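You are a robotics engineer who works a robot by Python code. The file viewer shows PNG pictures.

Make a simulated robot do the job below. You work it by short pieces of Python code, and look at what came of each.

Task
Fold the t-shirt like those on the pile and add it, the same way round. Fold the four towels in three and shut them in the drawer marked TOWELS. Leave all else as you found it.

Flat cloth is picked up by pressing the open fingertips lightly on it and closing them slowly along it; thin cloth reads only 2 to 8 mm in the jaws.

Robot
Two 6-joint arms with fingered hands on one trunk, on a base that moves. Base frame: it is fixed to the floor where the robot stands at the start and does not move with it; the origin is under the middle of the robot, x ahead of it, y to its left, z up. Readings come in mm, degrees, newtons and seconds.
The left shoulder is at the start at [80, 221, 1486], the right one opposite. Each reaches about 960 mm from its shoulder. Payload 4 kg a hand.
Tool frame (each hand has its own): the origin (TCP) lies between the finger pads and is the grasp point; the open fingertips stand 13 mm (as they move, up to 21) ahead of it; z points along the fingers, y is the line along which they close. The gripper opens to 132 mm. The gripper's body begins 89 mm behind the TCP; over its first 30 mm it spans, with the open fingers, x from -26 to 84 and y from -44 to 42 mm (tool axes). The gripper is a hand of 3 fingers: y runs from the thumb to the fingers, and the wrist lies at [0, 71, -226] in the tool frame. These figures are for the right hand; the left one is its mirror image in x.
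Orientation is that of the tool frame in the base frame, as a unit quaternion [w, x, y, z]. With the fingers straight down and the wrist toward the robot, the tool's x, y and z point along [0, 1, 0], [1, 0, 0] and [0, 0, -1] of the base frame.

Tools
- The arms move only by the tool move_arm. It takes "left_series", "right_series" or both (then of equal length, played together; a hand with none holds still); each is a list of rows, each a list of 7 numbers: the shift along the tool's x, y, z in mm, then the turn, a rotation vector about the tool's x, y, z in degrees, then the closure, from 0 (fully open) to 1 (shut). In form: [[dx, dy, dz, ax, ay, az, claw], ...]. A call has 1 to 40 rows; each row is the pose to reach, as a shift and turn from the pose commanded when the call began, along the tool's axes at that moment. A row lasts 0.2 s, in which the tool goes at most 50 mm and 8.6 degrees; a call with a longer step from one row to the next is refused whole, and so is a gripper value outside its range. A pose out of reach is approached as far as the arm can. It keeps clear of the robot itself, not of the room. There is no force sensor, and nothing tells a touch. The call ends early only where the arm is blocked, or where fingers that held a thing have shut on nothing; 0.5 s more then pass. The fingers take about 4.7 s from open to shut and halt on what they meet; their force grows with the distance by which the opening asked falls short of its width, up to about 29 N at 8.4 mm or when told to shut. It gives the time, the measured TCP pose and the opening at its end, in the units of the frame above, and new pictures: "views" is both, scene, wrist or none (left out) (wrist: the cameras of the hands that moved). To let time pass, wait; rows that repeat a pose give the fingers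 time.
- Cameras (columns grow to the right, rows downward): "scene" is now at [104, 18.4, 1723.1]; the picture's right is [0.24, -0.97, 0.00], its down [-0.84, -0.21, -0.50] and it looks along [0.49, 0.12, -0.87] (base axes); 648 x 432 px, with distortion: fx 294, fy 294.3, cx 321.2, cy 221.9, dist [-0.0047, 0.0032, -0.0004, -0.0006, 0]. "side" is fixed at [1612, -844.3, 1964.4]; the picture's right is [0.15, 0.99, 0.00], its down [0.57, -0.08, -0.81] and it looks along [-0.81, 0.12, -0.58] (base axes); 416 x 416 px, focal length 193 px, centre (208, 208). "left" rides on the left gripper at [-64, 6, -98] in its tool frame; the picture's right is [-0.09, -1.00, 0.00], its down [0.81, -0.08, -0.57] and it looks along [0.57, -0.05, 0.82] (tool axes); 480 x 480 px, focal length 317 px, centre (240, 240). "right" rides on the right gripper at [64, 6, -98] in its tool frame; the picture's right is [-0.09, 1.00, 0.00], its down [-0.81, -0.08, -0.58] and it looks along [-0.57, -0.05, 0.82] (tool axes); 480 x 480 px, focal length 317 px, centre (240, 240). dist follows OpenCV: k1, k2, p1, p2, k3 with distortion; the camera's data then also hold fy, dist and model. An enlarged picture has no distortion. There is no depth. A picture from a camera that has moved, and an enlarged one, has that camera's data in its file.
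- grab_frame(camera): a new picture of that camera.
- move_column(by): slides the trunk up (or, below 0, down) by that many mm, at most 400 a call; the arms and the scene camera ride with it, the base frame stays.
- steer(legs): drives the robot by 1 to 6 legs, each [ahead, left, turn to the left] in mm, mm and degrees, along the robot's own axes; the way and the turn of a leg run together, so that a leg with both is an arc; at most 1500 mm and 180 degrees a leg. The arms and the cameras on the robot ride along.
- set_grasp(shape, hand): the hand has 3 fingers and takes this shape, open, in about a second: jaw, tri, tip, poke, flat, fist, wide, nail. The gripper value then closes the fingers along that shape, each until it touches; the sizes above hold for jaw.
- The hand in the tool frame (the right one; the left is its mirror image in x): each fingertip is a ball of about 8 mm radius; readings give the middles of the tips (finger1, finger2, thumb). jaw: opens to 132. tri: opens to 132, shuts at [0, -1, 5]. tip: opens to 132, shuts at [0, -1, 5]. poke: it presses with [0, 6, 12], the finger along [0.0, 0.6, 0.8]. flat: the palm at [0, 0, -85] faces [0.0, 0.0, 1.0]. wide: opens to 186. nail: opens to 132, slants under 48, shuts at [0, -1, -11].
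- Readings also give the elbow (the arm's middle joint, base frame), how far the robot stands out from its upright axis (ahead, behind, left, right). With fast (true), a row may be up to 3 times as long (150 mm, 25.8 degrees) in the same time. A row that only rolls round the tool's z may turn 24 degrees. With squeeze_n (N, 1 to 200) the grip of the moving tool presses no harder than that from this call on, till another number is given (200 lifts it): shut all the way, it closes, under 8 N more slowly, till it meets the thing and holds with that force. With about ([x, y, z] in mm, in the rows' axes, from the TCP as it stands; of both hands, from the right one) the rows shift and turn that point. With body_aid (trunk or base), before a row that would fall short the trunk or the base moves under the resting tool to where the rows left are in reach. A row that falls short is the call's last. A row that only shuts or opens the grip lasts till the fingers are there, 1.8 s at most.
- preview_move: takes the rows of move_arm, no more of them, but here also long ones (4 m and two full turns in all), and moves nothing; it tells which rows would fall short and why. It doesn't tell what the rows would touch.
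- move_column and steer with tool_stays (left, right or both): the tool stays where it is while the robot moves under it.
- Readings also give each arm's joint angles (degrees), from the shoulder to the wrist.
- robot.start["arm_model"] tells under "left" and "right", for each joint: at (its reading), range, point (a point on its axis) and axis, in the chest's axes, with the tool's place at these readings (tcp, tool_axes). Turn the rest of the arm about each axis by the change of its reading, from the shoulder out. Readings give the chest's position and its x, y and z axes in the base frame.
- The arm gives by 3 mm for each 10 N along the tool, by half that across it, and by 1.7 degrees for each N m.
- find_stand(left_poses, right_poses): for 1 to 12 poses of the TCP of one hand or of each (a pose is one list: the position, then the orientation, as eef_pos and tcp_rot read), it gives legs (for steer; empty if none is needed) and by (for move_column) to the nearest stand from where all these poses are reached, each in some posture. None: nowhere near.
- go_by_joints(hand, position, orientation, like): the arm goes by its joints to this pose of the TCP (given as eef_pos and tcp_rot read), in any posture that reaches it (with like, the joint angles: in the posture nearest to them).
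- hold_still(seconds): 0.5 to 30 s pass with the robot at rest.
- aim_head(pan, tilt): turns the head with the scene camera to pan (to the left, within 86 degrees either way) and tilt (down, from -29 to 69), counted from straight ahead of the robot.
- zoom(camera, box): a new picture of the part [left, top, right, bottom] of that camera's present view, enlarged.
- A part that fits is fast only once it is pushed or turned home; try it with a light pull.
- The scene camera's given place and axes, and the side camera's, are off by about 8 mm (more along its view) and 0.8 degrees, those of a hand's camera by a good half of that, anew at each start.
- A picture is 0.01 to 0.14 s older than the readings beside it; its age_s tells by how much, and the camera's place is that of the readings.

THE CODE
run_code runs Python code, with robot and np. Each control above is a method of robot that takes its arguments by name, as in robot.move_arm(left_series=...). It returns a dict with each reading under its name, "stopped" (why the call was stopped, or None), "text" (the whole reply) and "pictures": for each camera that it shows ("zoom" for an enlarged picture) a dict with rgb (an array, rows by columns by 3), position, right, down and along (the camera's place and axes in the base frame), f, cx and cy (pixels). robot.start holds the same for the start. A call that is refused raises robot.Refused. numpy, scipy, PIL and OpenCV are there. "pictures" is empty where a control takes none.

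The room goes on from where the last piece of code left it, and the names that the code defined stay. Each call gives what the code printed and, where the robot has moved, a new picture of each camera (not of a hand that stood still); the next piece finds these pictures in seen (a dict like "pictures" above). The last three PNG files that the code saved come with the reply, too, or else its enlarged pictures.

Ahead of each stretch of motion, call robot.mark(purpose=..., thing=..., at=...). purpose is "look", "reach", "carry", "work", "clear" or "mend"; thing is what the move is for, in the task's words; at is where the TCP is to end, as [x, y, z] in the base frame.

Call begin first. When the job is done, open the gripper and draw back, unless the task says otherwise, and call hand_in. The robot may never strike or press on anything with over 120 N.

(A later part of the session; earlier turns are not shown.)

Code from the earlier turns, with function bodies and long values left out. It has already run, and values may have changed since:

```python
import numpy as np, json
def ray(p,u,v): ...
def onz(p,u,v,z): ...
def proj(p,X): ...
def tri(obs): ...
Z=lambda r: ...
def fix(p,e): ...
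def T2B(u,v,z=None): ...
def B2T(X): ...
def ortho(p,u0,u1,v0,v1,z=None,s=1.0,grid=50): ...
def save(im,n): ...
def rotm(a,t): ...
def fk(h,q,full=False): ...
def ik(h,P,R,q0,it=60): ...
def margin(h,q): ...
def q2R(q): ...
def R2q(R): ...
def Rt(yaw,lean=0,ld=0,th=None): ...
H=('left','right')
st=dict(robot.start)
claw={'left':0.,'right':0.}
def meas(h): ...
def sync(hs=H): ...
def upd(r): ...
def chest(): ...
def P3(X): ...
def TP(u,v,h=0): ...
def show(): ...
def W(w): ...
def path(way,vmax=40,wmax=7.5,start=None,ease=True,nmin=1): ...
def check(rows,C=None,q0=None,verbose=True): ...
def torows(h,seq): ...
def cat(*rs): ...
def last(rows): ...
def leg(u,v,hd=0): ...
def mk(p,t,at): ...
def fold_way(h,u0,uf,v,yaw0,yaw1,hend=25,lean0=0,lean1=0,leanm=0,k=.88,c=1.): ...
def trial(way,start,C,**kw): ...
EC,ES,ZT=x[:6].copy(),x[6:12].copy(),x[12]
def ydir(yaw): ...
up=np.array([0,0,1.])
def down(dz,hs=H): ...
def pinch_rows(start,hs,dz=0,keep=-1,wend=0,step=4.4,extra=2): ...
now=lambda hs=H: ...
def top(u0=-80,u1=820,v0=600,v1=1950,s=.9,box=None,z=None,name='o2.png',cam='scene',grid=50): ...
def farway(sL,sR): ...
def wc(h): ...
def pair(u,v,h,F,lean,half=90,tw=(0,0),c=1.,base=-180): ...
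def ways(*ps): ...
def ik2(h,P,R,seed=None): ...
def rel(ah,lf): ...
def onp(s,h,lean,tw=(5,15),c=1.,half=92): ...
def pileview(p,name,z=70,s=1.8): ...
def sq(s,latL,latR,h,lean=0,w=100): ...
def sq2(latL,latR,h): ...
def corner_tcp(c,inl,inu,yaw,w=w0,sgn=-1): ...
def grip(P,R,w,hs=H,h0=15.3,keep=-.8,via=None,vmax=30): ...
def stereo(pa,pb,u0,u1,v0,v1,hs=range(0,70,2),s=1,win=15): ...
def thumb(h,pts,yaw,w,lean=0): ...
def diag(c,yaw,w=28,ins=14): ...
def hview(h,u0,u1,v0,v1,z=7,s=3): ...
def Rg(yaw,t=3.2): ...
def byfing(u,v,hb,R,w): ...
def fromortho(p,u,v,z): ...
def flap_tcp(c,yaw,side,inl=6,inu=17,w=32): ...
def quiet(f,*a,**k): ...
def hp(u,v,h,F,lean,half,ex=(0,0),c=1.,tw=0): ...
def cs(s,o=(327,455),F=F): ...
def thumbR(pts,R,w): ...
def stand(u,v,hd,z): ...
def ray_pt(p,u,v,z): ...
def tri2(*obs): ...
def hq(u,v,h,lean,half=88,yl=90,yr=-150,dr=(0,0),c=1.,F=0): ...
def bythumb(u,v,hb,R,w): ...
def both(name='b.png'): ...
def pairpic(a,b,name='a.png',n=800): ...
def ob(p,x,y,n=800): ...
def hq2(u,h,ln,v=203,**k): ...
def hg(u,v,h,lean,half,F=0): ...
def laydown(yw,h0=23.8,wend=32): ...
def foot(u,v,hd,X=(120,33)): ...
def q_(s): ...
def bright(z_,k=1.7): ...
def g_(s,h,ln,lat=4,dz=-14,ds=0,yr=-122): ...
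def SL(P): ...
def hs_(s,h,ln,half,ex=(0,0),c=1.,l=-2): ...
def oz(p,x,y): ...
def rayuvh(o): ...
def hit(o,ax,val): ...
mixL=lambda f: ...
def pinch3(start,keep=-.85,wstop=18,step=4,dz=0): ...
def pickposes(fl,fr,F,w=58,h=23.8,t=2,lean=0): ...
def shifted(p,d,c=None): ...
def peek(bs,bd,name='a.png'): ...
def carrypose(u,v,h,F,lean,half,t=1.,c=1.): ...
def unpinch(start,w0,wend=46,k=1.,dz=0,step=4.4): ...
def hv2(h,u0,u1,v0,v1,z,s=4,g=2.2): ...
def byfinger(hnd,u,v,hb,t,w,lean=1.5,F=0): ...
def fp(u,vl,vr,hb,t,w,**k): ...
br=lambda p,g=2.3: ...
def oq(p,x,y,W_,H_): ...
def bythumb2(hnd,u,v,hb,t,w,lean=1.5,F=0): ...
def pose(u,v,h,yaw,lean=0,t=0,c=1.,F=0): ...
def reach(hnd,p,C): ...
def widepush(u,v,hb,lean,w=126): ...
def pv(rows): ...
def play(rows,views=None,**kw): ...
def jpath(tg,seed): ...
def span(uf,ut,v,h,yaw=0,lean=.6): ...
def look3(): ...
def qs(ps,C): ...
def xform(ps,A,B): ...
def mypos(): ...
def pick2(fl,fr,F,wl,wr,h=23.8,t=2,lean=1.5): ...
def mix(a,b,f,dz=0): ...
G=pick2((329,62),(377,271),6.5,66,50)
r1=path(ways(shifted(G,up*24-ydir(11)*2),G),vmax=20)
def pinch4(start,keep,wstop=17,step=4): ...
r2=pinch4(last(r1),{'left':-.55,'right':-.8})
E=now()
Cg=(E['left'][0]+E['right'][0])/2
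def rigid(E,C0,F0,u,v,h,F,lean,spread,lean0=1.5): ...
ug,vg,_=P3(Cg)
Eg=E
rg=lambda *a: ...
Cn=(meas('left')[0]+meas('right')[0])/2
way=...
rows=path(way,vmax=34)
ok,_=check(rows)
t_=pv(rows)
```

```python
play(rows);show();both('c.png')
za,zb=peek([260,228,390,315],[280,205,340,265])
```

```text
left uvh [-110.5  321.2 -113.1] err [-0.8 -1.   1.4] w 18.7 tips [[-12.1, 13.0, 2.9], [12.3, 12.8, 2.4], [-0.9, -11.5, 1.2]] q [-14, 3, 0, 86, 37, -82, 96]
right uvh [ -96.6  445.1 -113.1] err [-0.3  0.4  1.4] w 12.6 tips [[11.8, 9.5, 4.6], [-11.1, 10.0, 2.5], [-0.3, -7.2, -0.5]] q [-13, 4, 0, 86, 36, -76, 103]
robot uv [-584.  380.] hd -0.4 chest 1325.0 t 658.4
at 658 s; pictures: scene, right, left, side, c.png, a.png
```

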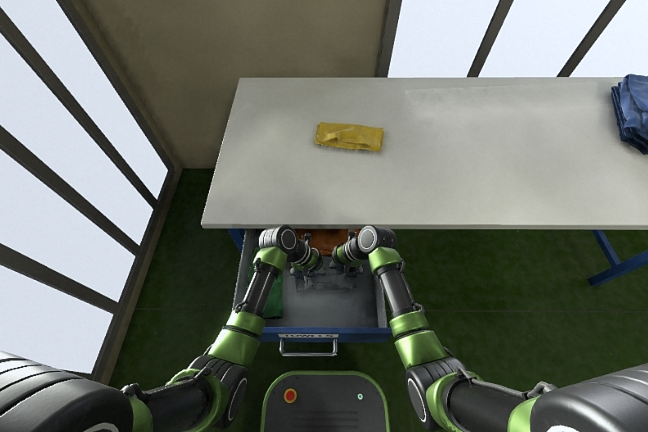

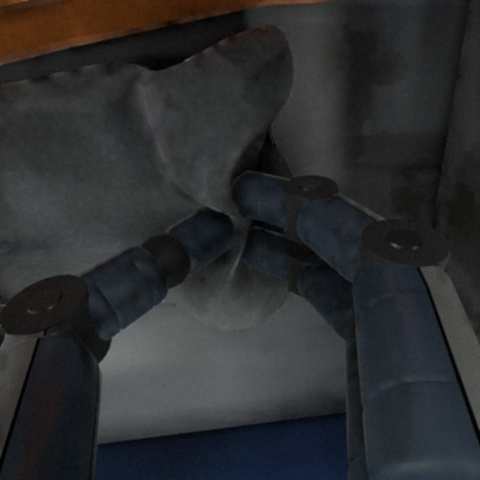

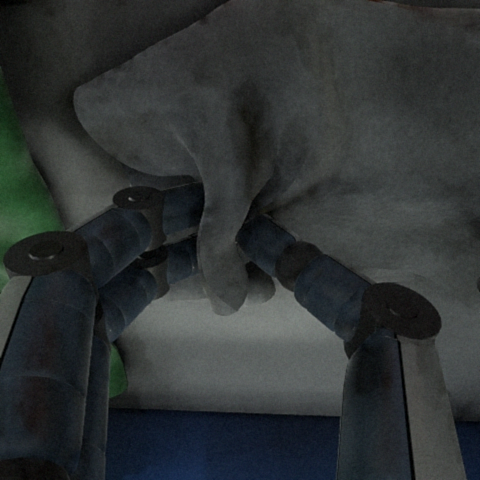

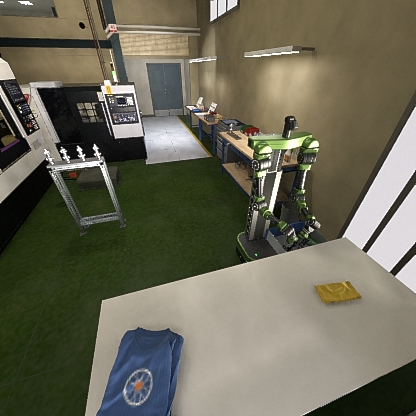

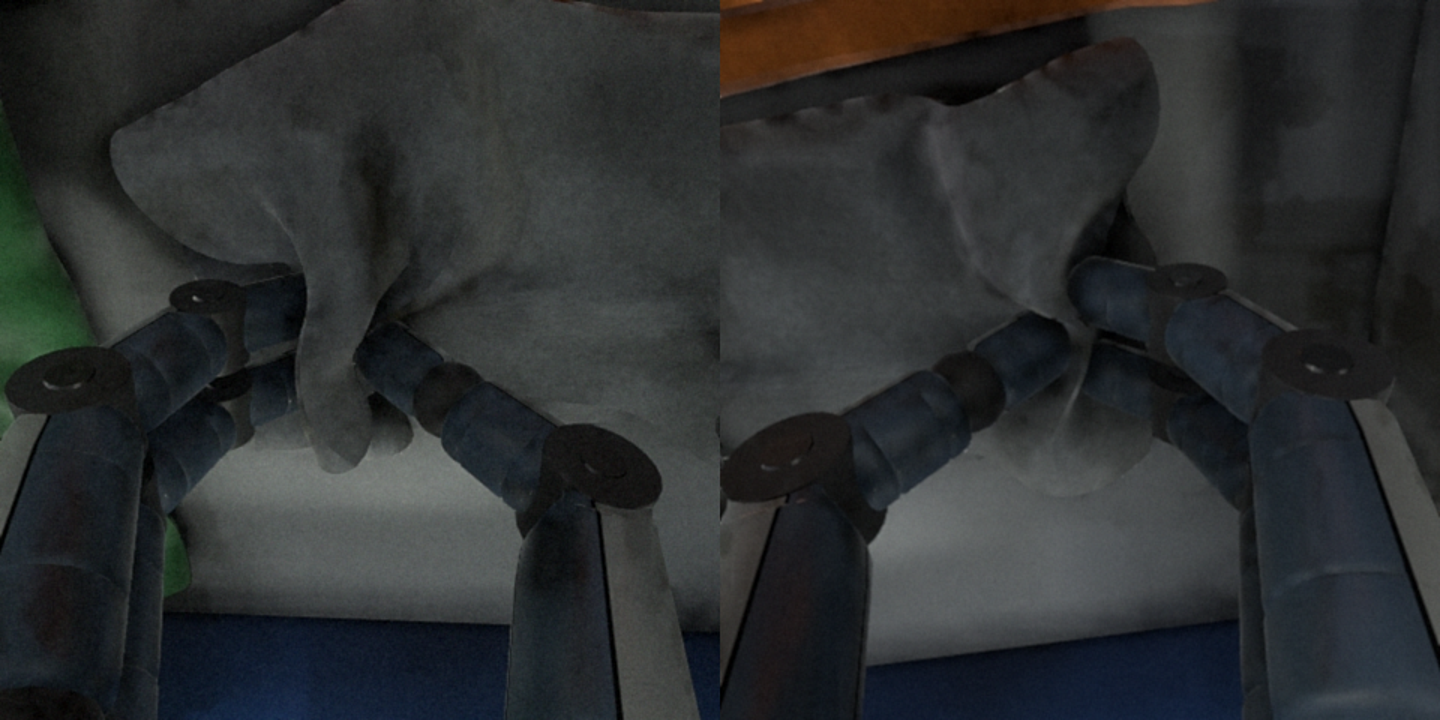

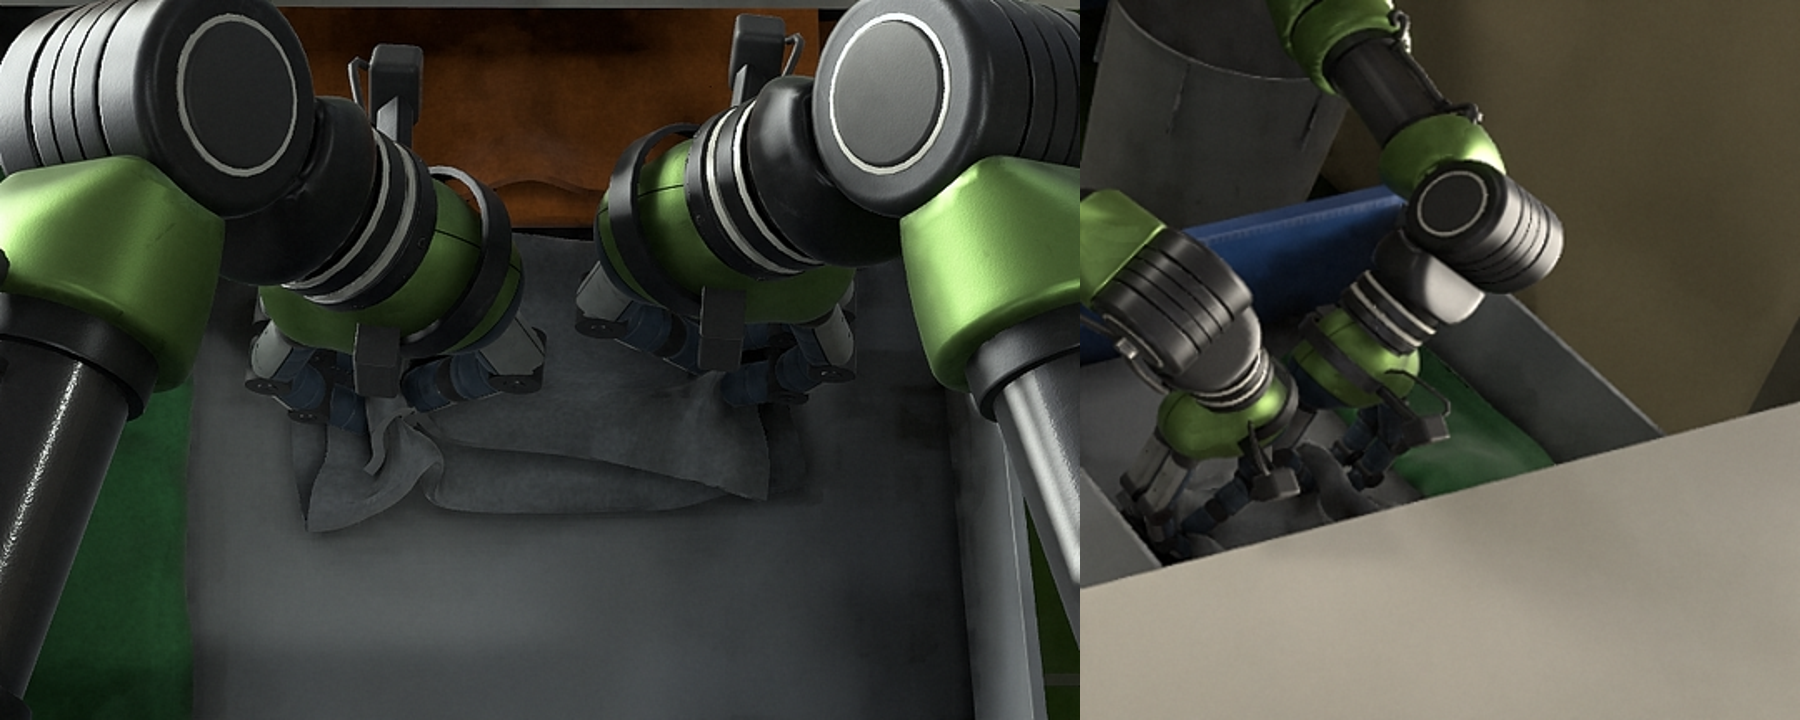

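```python
def unpinch2(start,w0,w1,k=.95,dz0=1.,dz1=-2.,step=4.2):
    n=int(np.ceil(max(w1[h]-w0[h] for h in H)/step));out={}
    for h in H:
        P,R,c=start[h];yv=R[:,1].copy();yv[2]=0
        out[h]=[(P+up*dz0,R,W(w0[h]-3))]+[(P+k*yv*(w-w0[h])/2+up*(dz0+(dz1-dz0)*min(1,i/4)),R,W(w)) for i,w in enumerate(np.linspace(w0[h],w1[h],n+1)[1:])]
    return out
r1=unpinch2(now(),{'left':18.5,'right':12.5},{'left':60,'right':44})
mk('work','grey towel',r1['right'][-1][0])
play(r1);show()
def look2(u0,u1,box):
    za=fix(Z(robot.zoom(camera='scene',box=box)),EC)
    a=np.hstack([hv2('left',u0,u1,225,380,-125,4,2.4),hv2('right',u0,u1,380,540,-125,4,2.4)])
    b=np.clip(ortho(za,u0,u1,225,540,z=ZT-125,s=4,grid=20)*2.4,0,255).astype(np.uint8)
    save(np.vstack([a,b]),'a.png')
look2(-180,-30,[270,240,390,315])
```

```text
left uvh [-108.4  300.9 -115.9] err [-0.6 -0.2  0.6] w 56.2 tips [[-12.3, 36.0, 4.8], [12.2, 35.1, 5.3], [-0.5, -38.1, 3.7]] q [-11, 3, 0, 86, 38, -84, 93]
right uvh [ -98.7  460.  -116. ] err [-1.   0.4  0.5] w 32.8 tips [[12.8, 17.9, 3.0], [-12.6, 18.7, 1.8], [-0.2, -16.3, -0.5]] q [-11, 3, 0, 86, 37, -78, 101]
robot uv [-584.  380.] hd -0.4 chest 1324.9 t 661.2
at 661 s; pictures: scene, right, left, side, a.png
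```

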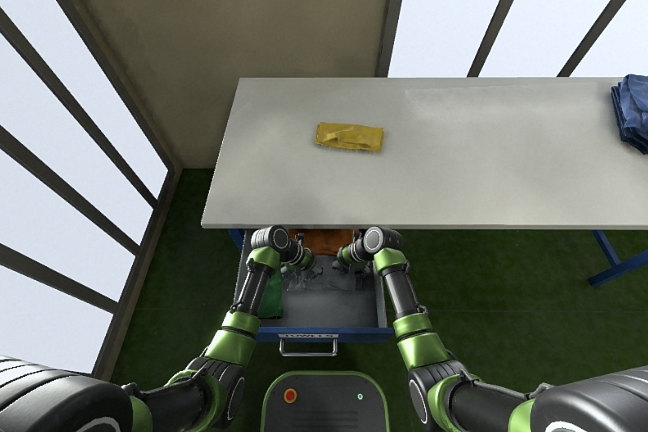

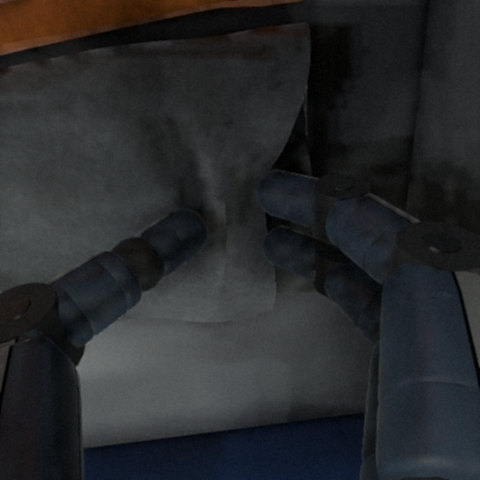

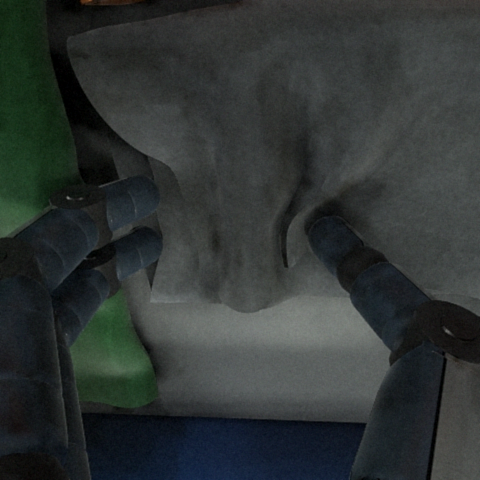

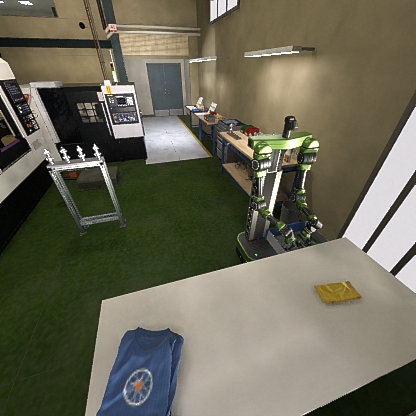

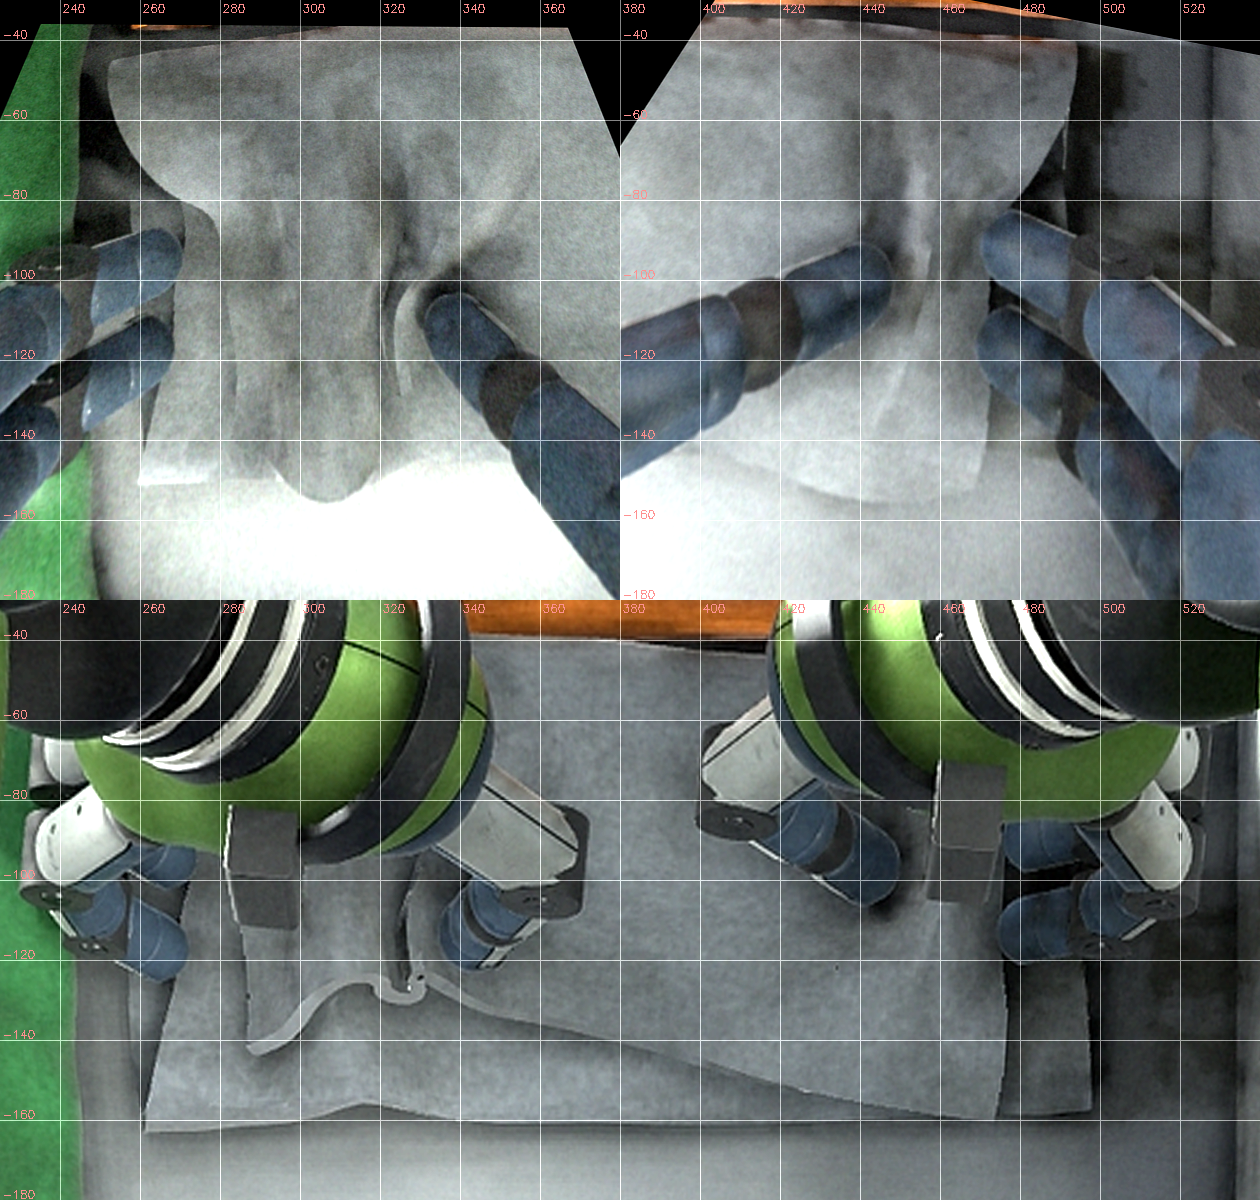

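```python
sync();claw['left']=W(57);claw['right']=W(36)
def fp2(ul,vl,ur,vr,hb,t,wl,wr,**k): return {'left':byfinger('left',ul,vl,hb,t,wl,**k),'right':byfinger('right',ur,vr,hb,t,wr,**k)}
N=now()
rows=path(ways(shifted(N,up*12),fp2(-110,272,-106,480,-84,-6,44,34),fp2(-112,290,-110,468,-84,-11,30,28)),vmax=16)
ok,_=check(rows)
if ok:
    play(rows);show();look2(-180,-30,[270,240,390,315])
```

```text
left n 8 bad [] margin 28 dq 3 elbow h 154 end q [-6, 1, 0, 92, 51, -86, 95]
right n 8 bad [] margin 28 dq 3 elbow h 154 end q [-6, 2, 0, 91, 51, -86, 95]
arm-arm 136
left uvh [-112.3  311.4  -74.7] err [-0.1  0.2  0. ] w 30.2 tips [[-12.1, 22.9, 5.0], [12.2, 22.3, 5.4], [-0.6, -24.3, 4.9]] q [-6, 0, 0, 93, 51, -86, 95]
right uvh [-109.3  447.5  -74.8] err [ 1.  -0.   0.1] w 28.1 tips [[11.8, 21.8, 5.0], [-12.4, 21.3, 4.9], [0.5, -23.2, 4.3]] q [-6, 1, 0, 92, 50, -86, 95]
robot uv [-584.  380.] hd -0.4 chest 1325.0 t 663.8
at 664 s; pictures: scene, right, left, side, a.png
```

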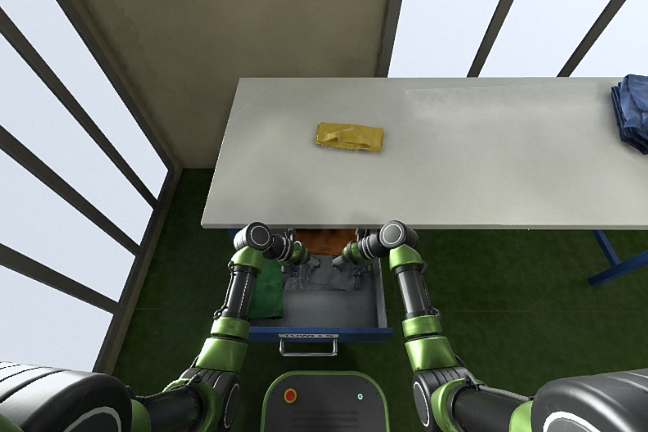

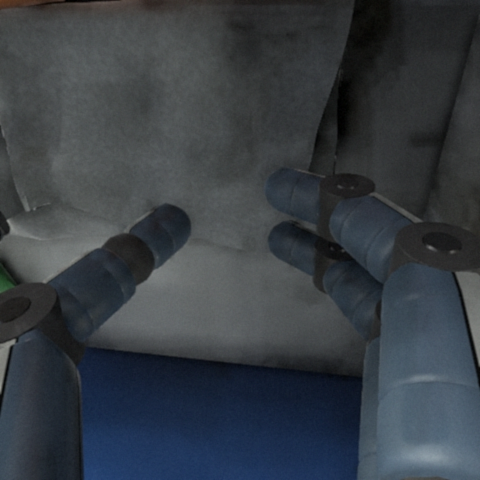

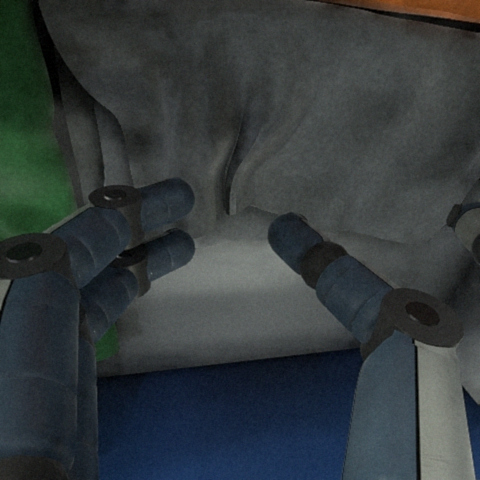

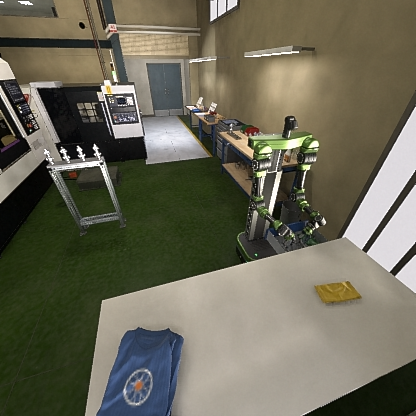

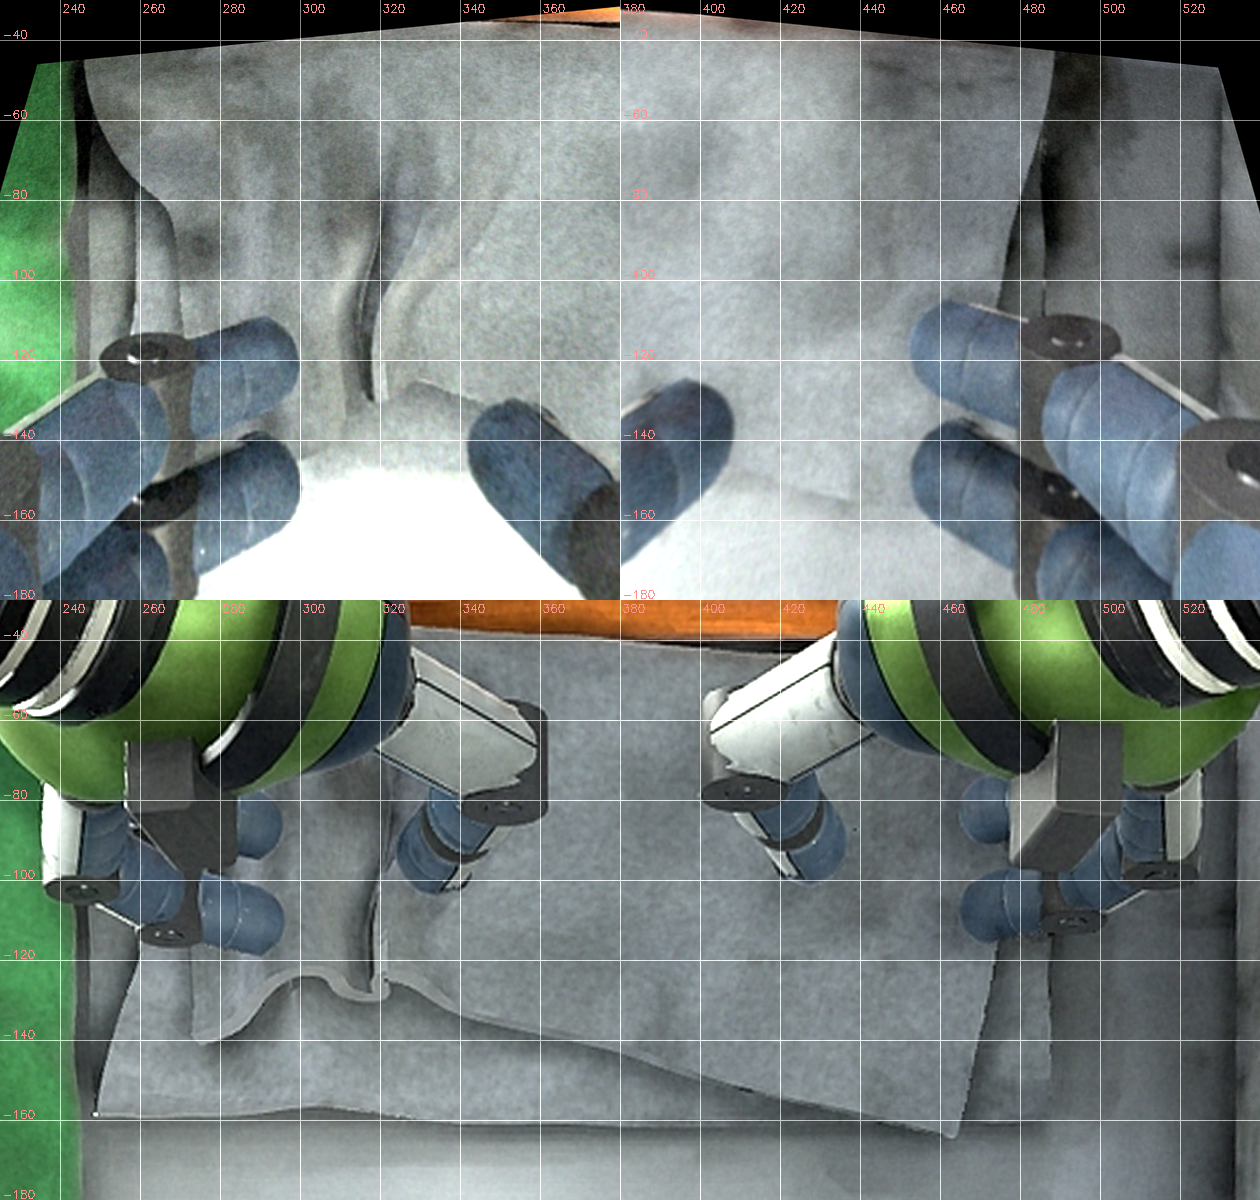

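```python
r1=path(ways(fp2(-111,289,-112,459,-104,-12,28,28),fp2(-111,286,-112,460,-122.8,-12,28,28)),vmax=13)
r2=path(ways(fp2(-113,258,-112,477,-123,-12,28,28)),start=last(r1),vmax=4.5,ease=False)
rows=cat(r1,r2);ok,_=check(rows)
if ok:
    mk('work','grey towel',rows['right'][-1][0])
    play(rows);show();look2(-180,-30,[270,240,390,315])
```

```text
left n 13 bad [] margin 29 dq 2 elbow h 154 end q [0, 1, 0, 85, 52, -86, 86]
right n 13 bad [] margin 29 dq 2 elbow h 154 end q [-4, 2, 0, 84, 52, -84, 88]
arm-arm 129
left uvh [-113.3  278.9 -113.8] err [ 0.1 -0.4 -0.3] w 29.2 tips [[-11.9, 20.8, 4.9], [12.2, 22.3, 5.4], [0.2, -22.9, 4.1]] q [-1, 1, 0, 85, 52, -86, 87]
right uvh [-111.8  456.2 -113.6] err [ 0.4  0.4 -0.1] w 28.4 tips [[11.8, 21.8, 5.0], [-12.4, 21.3, 4.9], [0.5, -23.2, 4.3]] q [-4, 2, 0, 84, 52, -84, 89]
robot uv [-584.  380.] hd -0.4 chest 1325.0 t 667.1
at 667 s; pictures: scene, right, left, side, a.png
```

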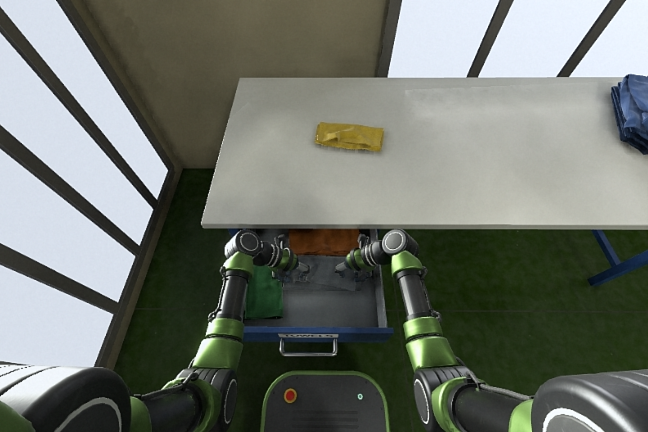

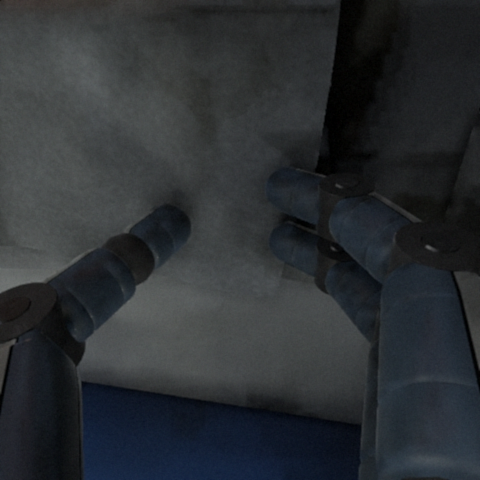

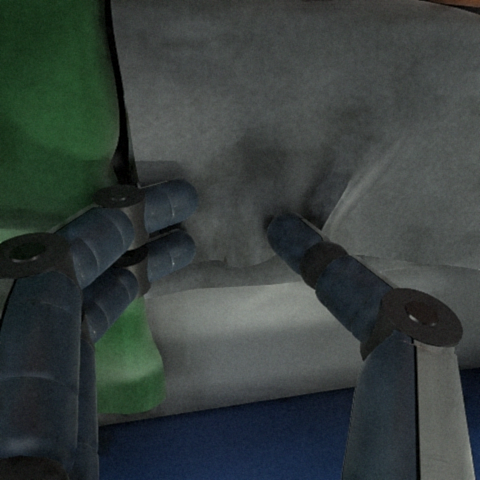

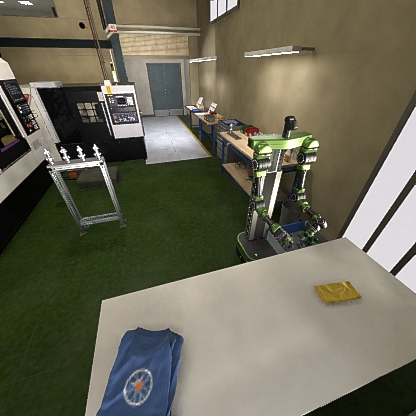

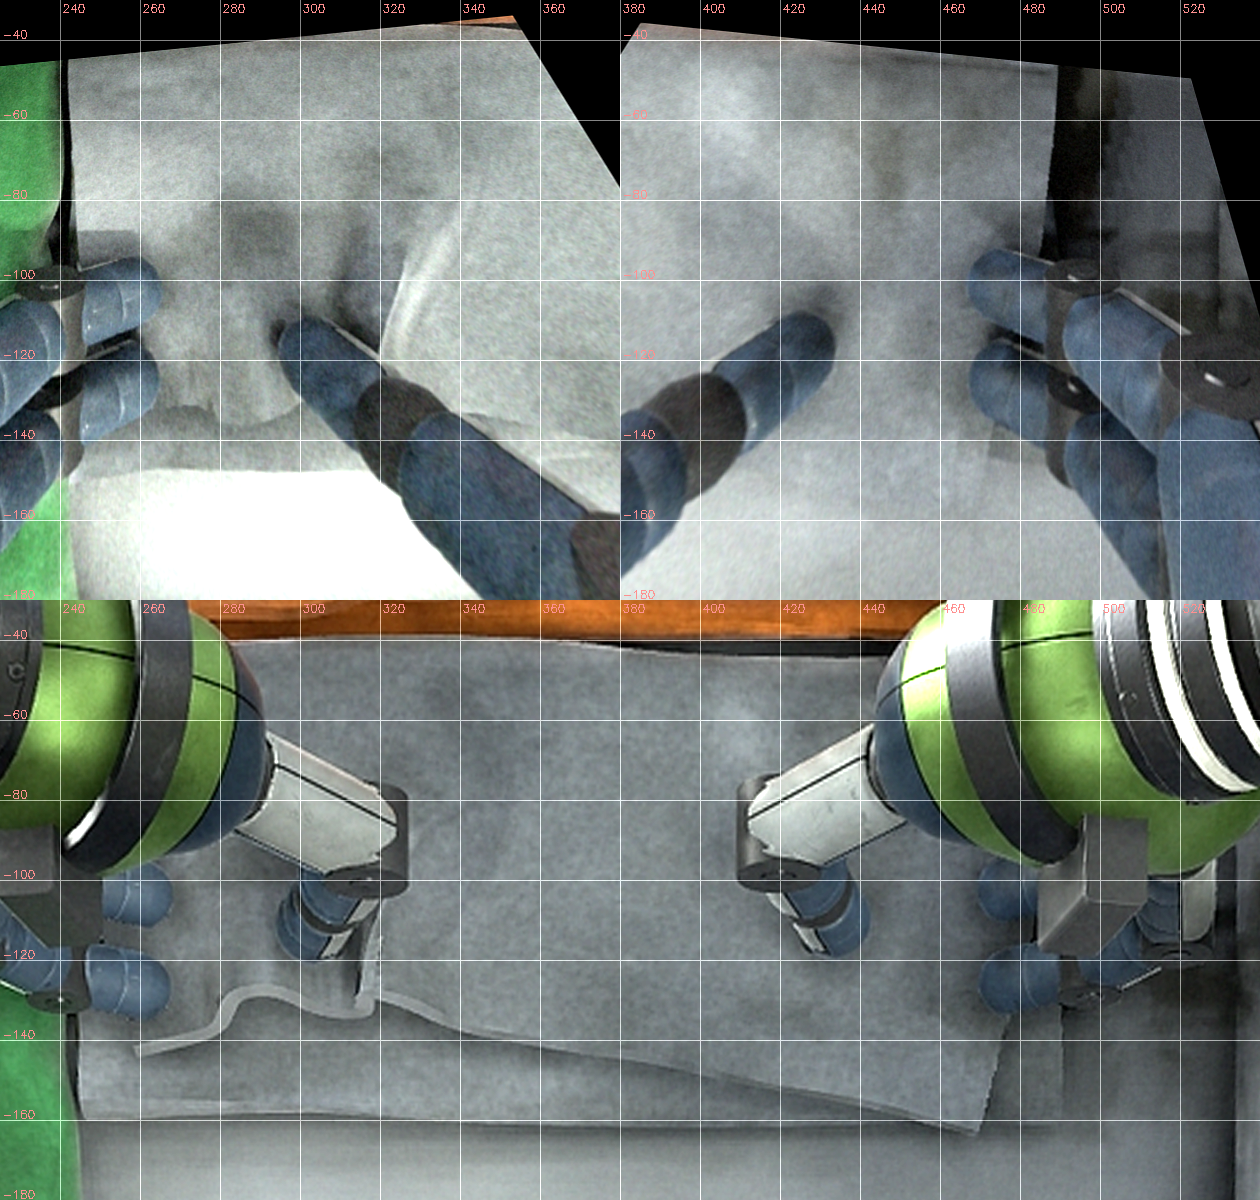

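```python
G=pick2((403,362),(368,577),-9.3,54,54)
hov=shifted(G,up*58-ydir(-9)*14)
pre=xform(hov,stand(-330,365,-8.5,1325),mypos())
print({h:P3(pre[h][0]).round(0) for h in H})
N=now()
m0=shifted(N,up*26,W(31))
m1=carrypose(-112,370,10,0,5,84,t=-4,c=W(42))
m2=carrypose(-40,376,78,-.3,6,78,t=0,c=W(50))
rows=path(ways(m0,m1,m2,pre),vmax=40)
ok,_=check(rows);t_=pv(rows);print(t_[:200])
for hh,sx in (('left',-84),('right',84)):print([(P3(P+R@np.array([sx,6,-89])).round(0).tolist()) for P,R,c in rows[hh]][:6])
if ok and t_.startswith('every'):
    mk('reach','yellow towel',G['right'][0])
    play(rows)
    p_=top(-300,60,100,560,s=2.2,z=ZT-128,name='c.png')
    upd(robot.steer(legs=[leg(-330,365,-8.5)]));sync();show()
    save(np.hstack([hview('left',280,480,310,470,z=16,s=4),hview('right',280,480,470,630,z=16,s=4)]),'a.png')
```

```text
{'left': array([127., 310.,  82.]), 'right': array([124., 456.,  82.])}
left n 12 bad [] margin 13 dq 12 elbow h 153 end q [-8, 44, 0, 56, 38, -93, 101]
right n 12 bad [] margin 14 dq 11 elbow h 153 end q [-8, 43, 0, 58, 37, -92, 103]
arm-arm 140
every row is in reach
left fingertips at the last pose, as now bent (base frame): [[781.0, 196.0, 876.0], [757.0, 193.0, 875.0], [775.0, 150.0, 875.0]]
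right fingertips at the last pose, as now bent (
[[-32.0, 254.0, -13.0], [-32.0, 256.0, 18.0], [-35.0, 265.0, 61.0], [-36.0, 273.0, 101.0], [-23.0, 278.0, 135.0], [9.0, 286.0, 165.0]]
[[-31.0, 481.0, -13.0], [-31.0, 479.0, 18.0], [-34.0, 473.0, 61.0], [-36.0, 467.0, 101.0], [-24.0, 464.0, 135.0], [8.0, 462.0, 165.0]]
left uvh [382.7 396.   82.3] err [0. 0. 0.] w 52.9 tips [[-12.1, 34.0, 4.7], [11.9, 33.7, 5.2], [-0.6, -34.6, 4.0]] q [-8, 43, 0, 59, 38, -94, 102]
right uvh [360.5 541.3  81. ] err [0. 0. 0.] w 52.2 tips [[12.2, 33.8, 6.0], [-11.6, 33.7, 5.4], [0.3, -34.7, 4.3]] q [-8, 43, 0, 59, 37, -93, 103]
robot uv [-333.  363.] hd -8.4 chest 1325.0 t 673.2
at 673 s; pictures: scene, right, left, side, c.png, a.png
```

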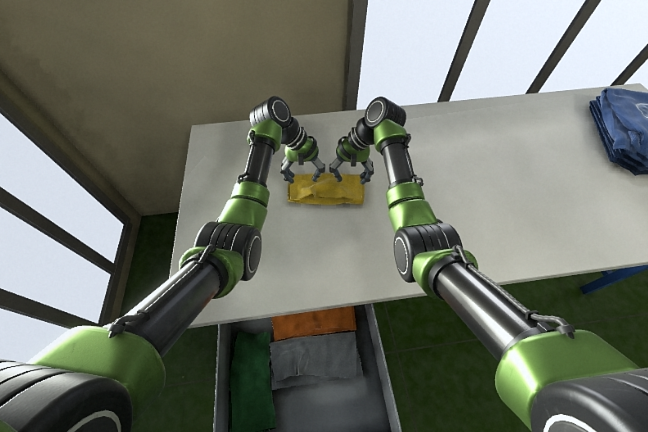

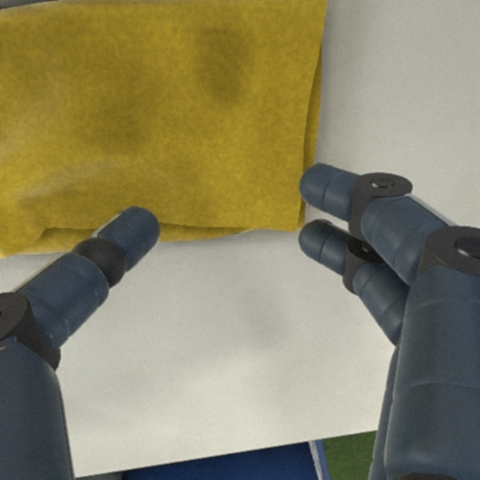

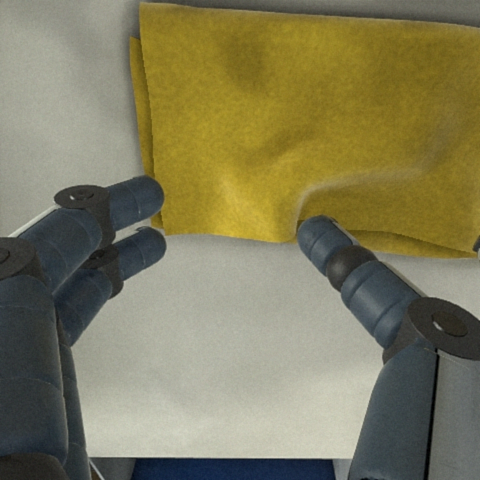

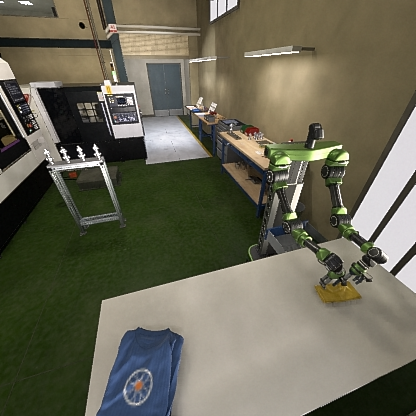

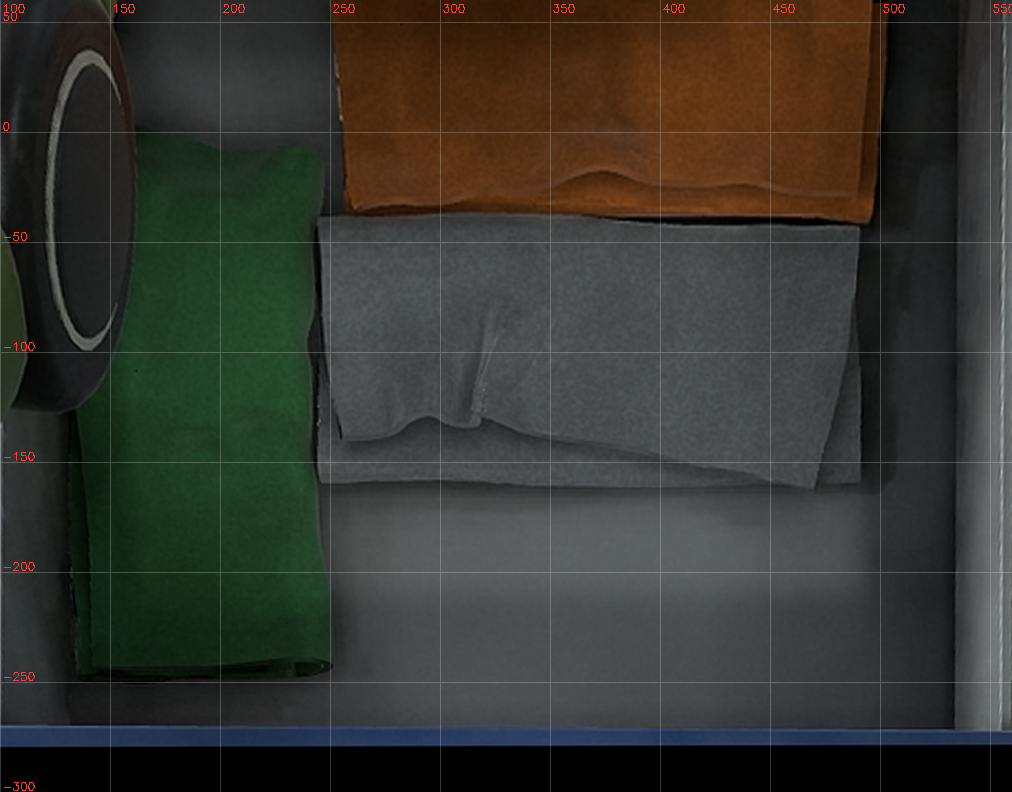

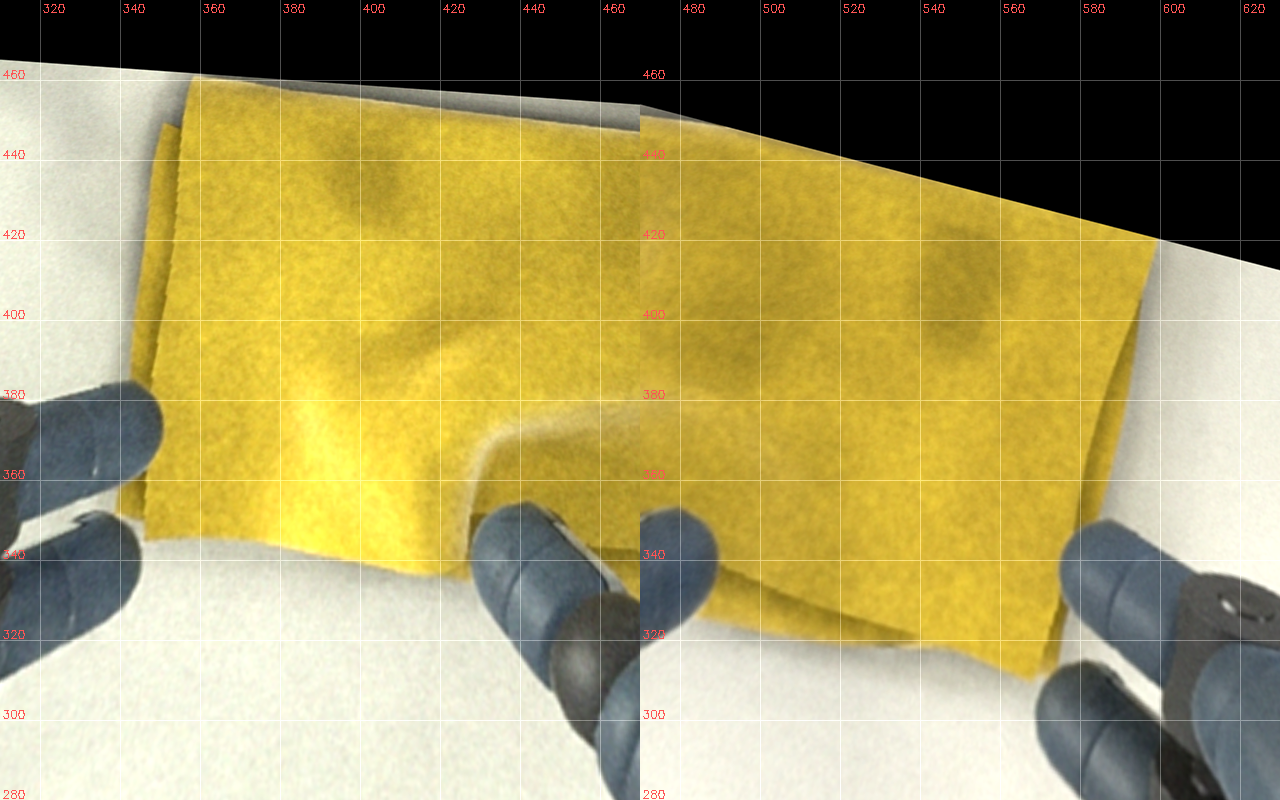

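```python
G=pick2((406,359.5),(367,575),-9.8,54,54)
r1=path(ways(shifted(G,up*22),G),vmax=20)
r2=pinch4(last(r1),{'left':-.72,'right':-.72})
rows=cat(r1,r2);ok,_=check(rows);t_=pv(rows);print(t_[:200])
if ok and t_.startswith('every'):
    play(rows);show();both('c.png')
    if min(st['left_gripper_width'],st['right_gripper_width'])>=11:
        Ey=now();Cy=(Ey['left'][0]+Ey['right'][0])/2;uy,vy,_=P3(Cy)
        ry=lambda *a:rigid(Ey,Cy,-9.3,*a)
        rows=path(ways(ry(uy-2,vy,48,-9.3,2,3),ry(uy-12,vy-2,72,-9.3,4,5)),vmax=14);ok,_=check(rows)
        mk('carry','yellow towel',TP(-224,440,-115))
        if ok: play(rows);show()
    za,zb=peek([275,160,375,227],[316,262,362,308])
```

```text
left n 21 bad [] margin 23 dq 5 elbow h 284 end q [-8, 49, 0, 37, 38, -82, 92]
right n 21 bad [] margin 23 dq 4 elbow h 282 end q [-9, 47, 0, 41, 37, -81, 96]
arm-arm 114
every row is in reach
left fingertips at the last pose, as now bent (base frame): [[1068.0, 151.0, 818.0], [1044.0, 152.0, 817.0], [1055.0, 82.0, 816.0]]
right fingertips at the last pose, as now bent
left uvh [398.7 407.3  24.5] err [0.9 0.5 0.7] w 16.6 tips [[-12.3, 11.2, 3.0], [11.9, 12.5, 3.5], [0.2, -9.5, 0.3]] q [-8, 48, 0, 39, 38, -82, 93]
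right uvh [375.8 527.3  24.7] err [ 0.5 -0.3  0.9] w 15.8 tips [[12.3, 10.7, 3.0], [-12.2, 11.5, 2.7], [-0.3, -8.4, 0.0]] q [-9, 46, 0, 43, 37, -82, 97]
robot uv [-333.  363.] hd -8.4 chest 1325.0 t 677.7
left n 6 bad [] margin 24 dq 6 elbow h 278 end q [-8, 43, 0, 57, 37, -91, 99]
right n 6 bad [] margin 25 dq 5 elbow h 271 end q [-9, 41, 0, 60, 37, -90, 102]
arm-arm 115
left uvh [386.2 400.7  72.5] err [-0.4 -0.1  0.5] w 15.1 tips [[-12.3, 11.2, 3.0], [11.3, 11.3, 5.0], [-0.1, -9.1, 0.8]] q [-8, 42, 0, 59, 37, -91, 100]
right uvh [362.  529.6  72.5] err [-0.5  0.2  0.5] w 15.1 tips [[12.3, 10.7, 3.0], [-11.9, 10.1, 3.6], [0.5, -9.2, 0.0]] q [-9, 41, 0, 61, 37, -90, 103]
robot uv [-333.  363.] hd -8.4 chest 1324.9 t 680.1
at 680 s; pictures: scene, right, left, side, c.png, a.png
```

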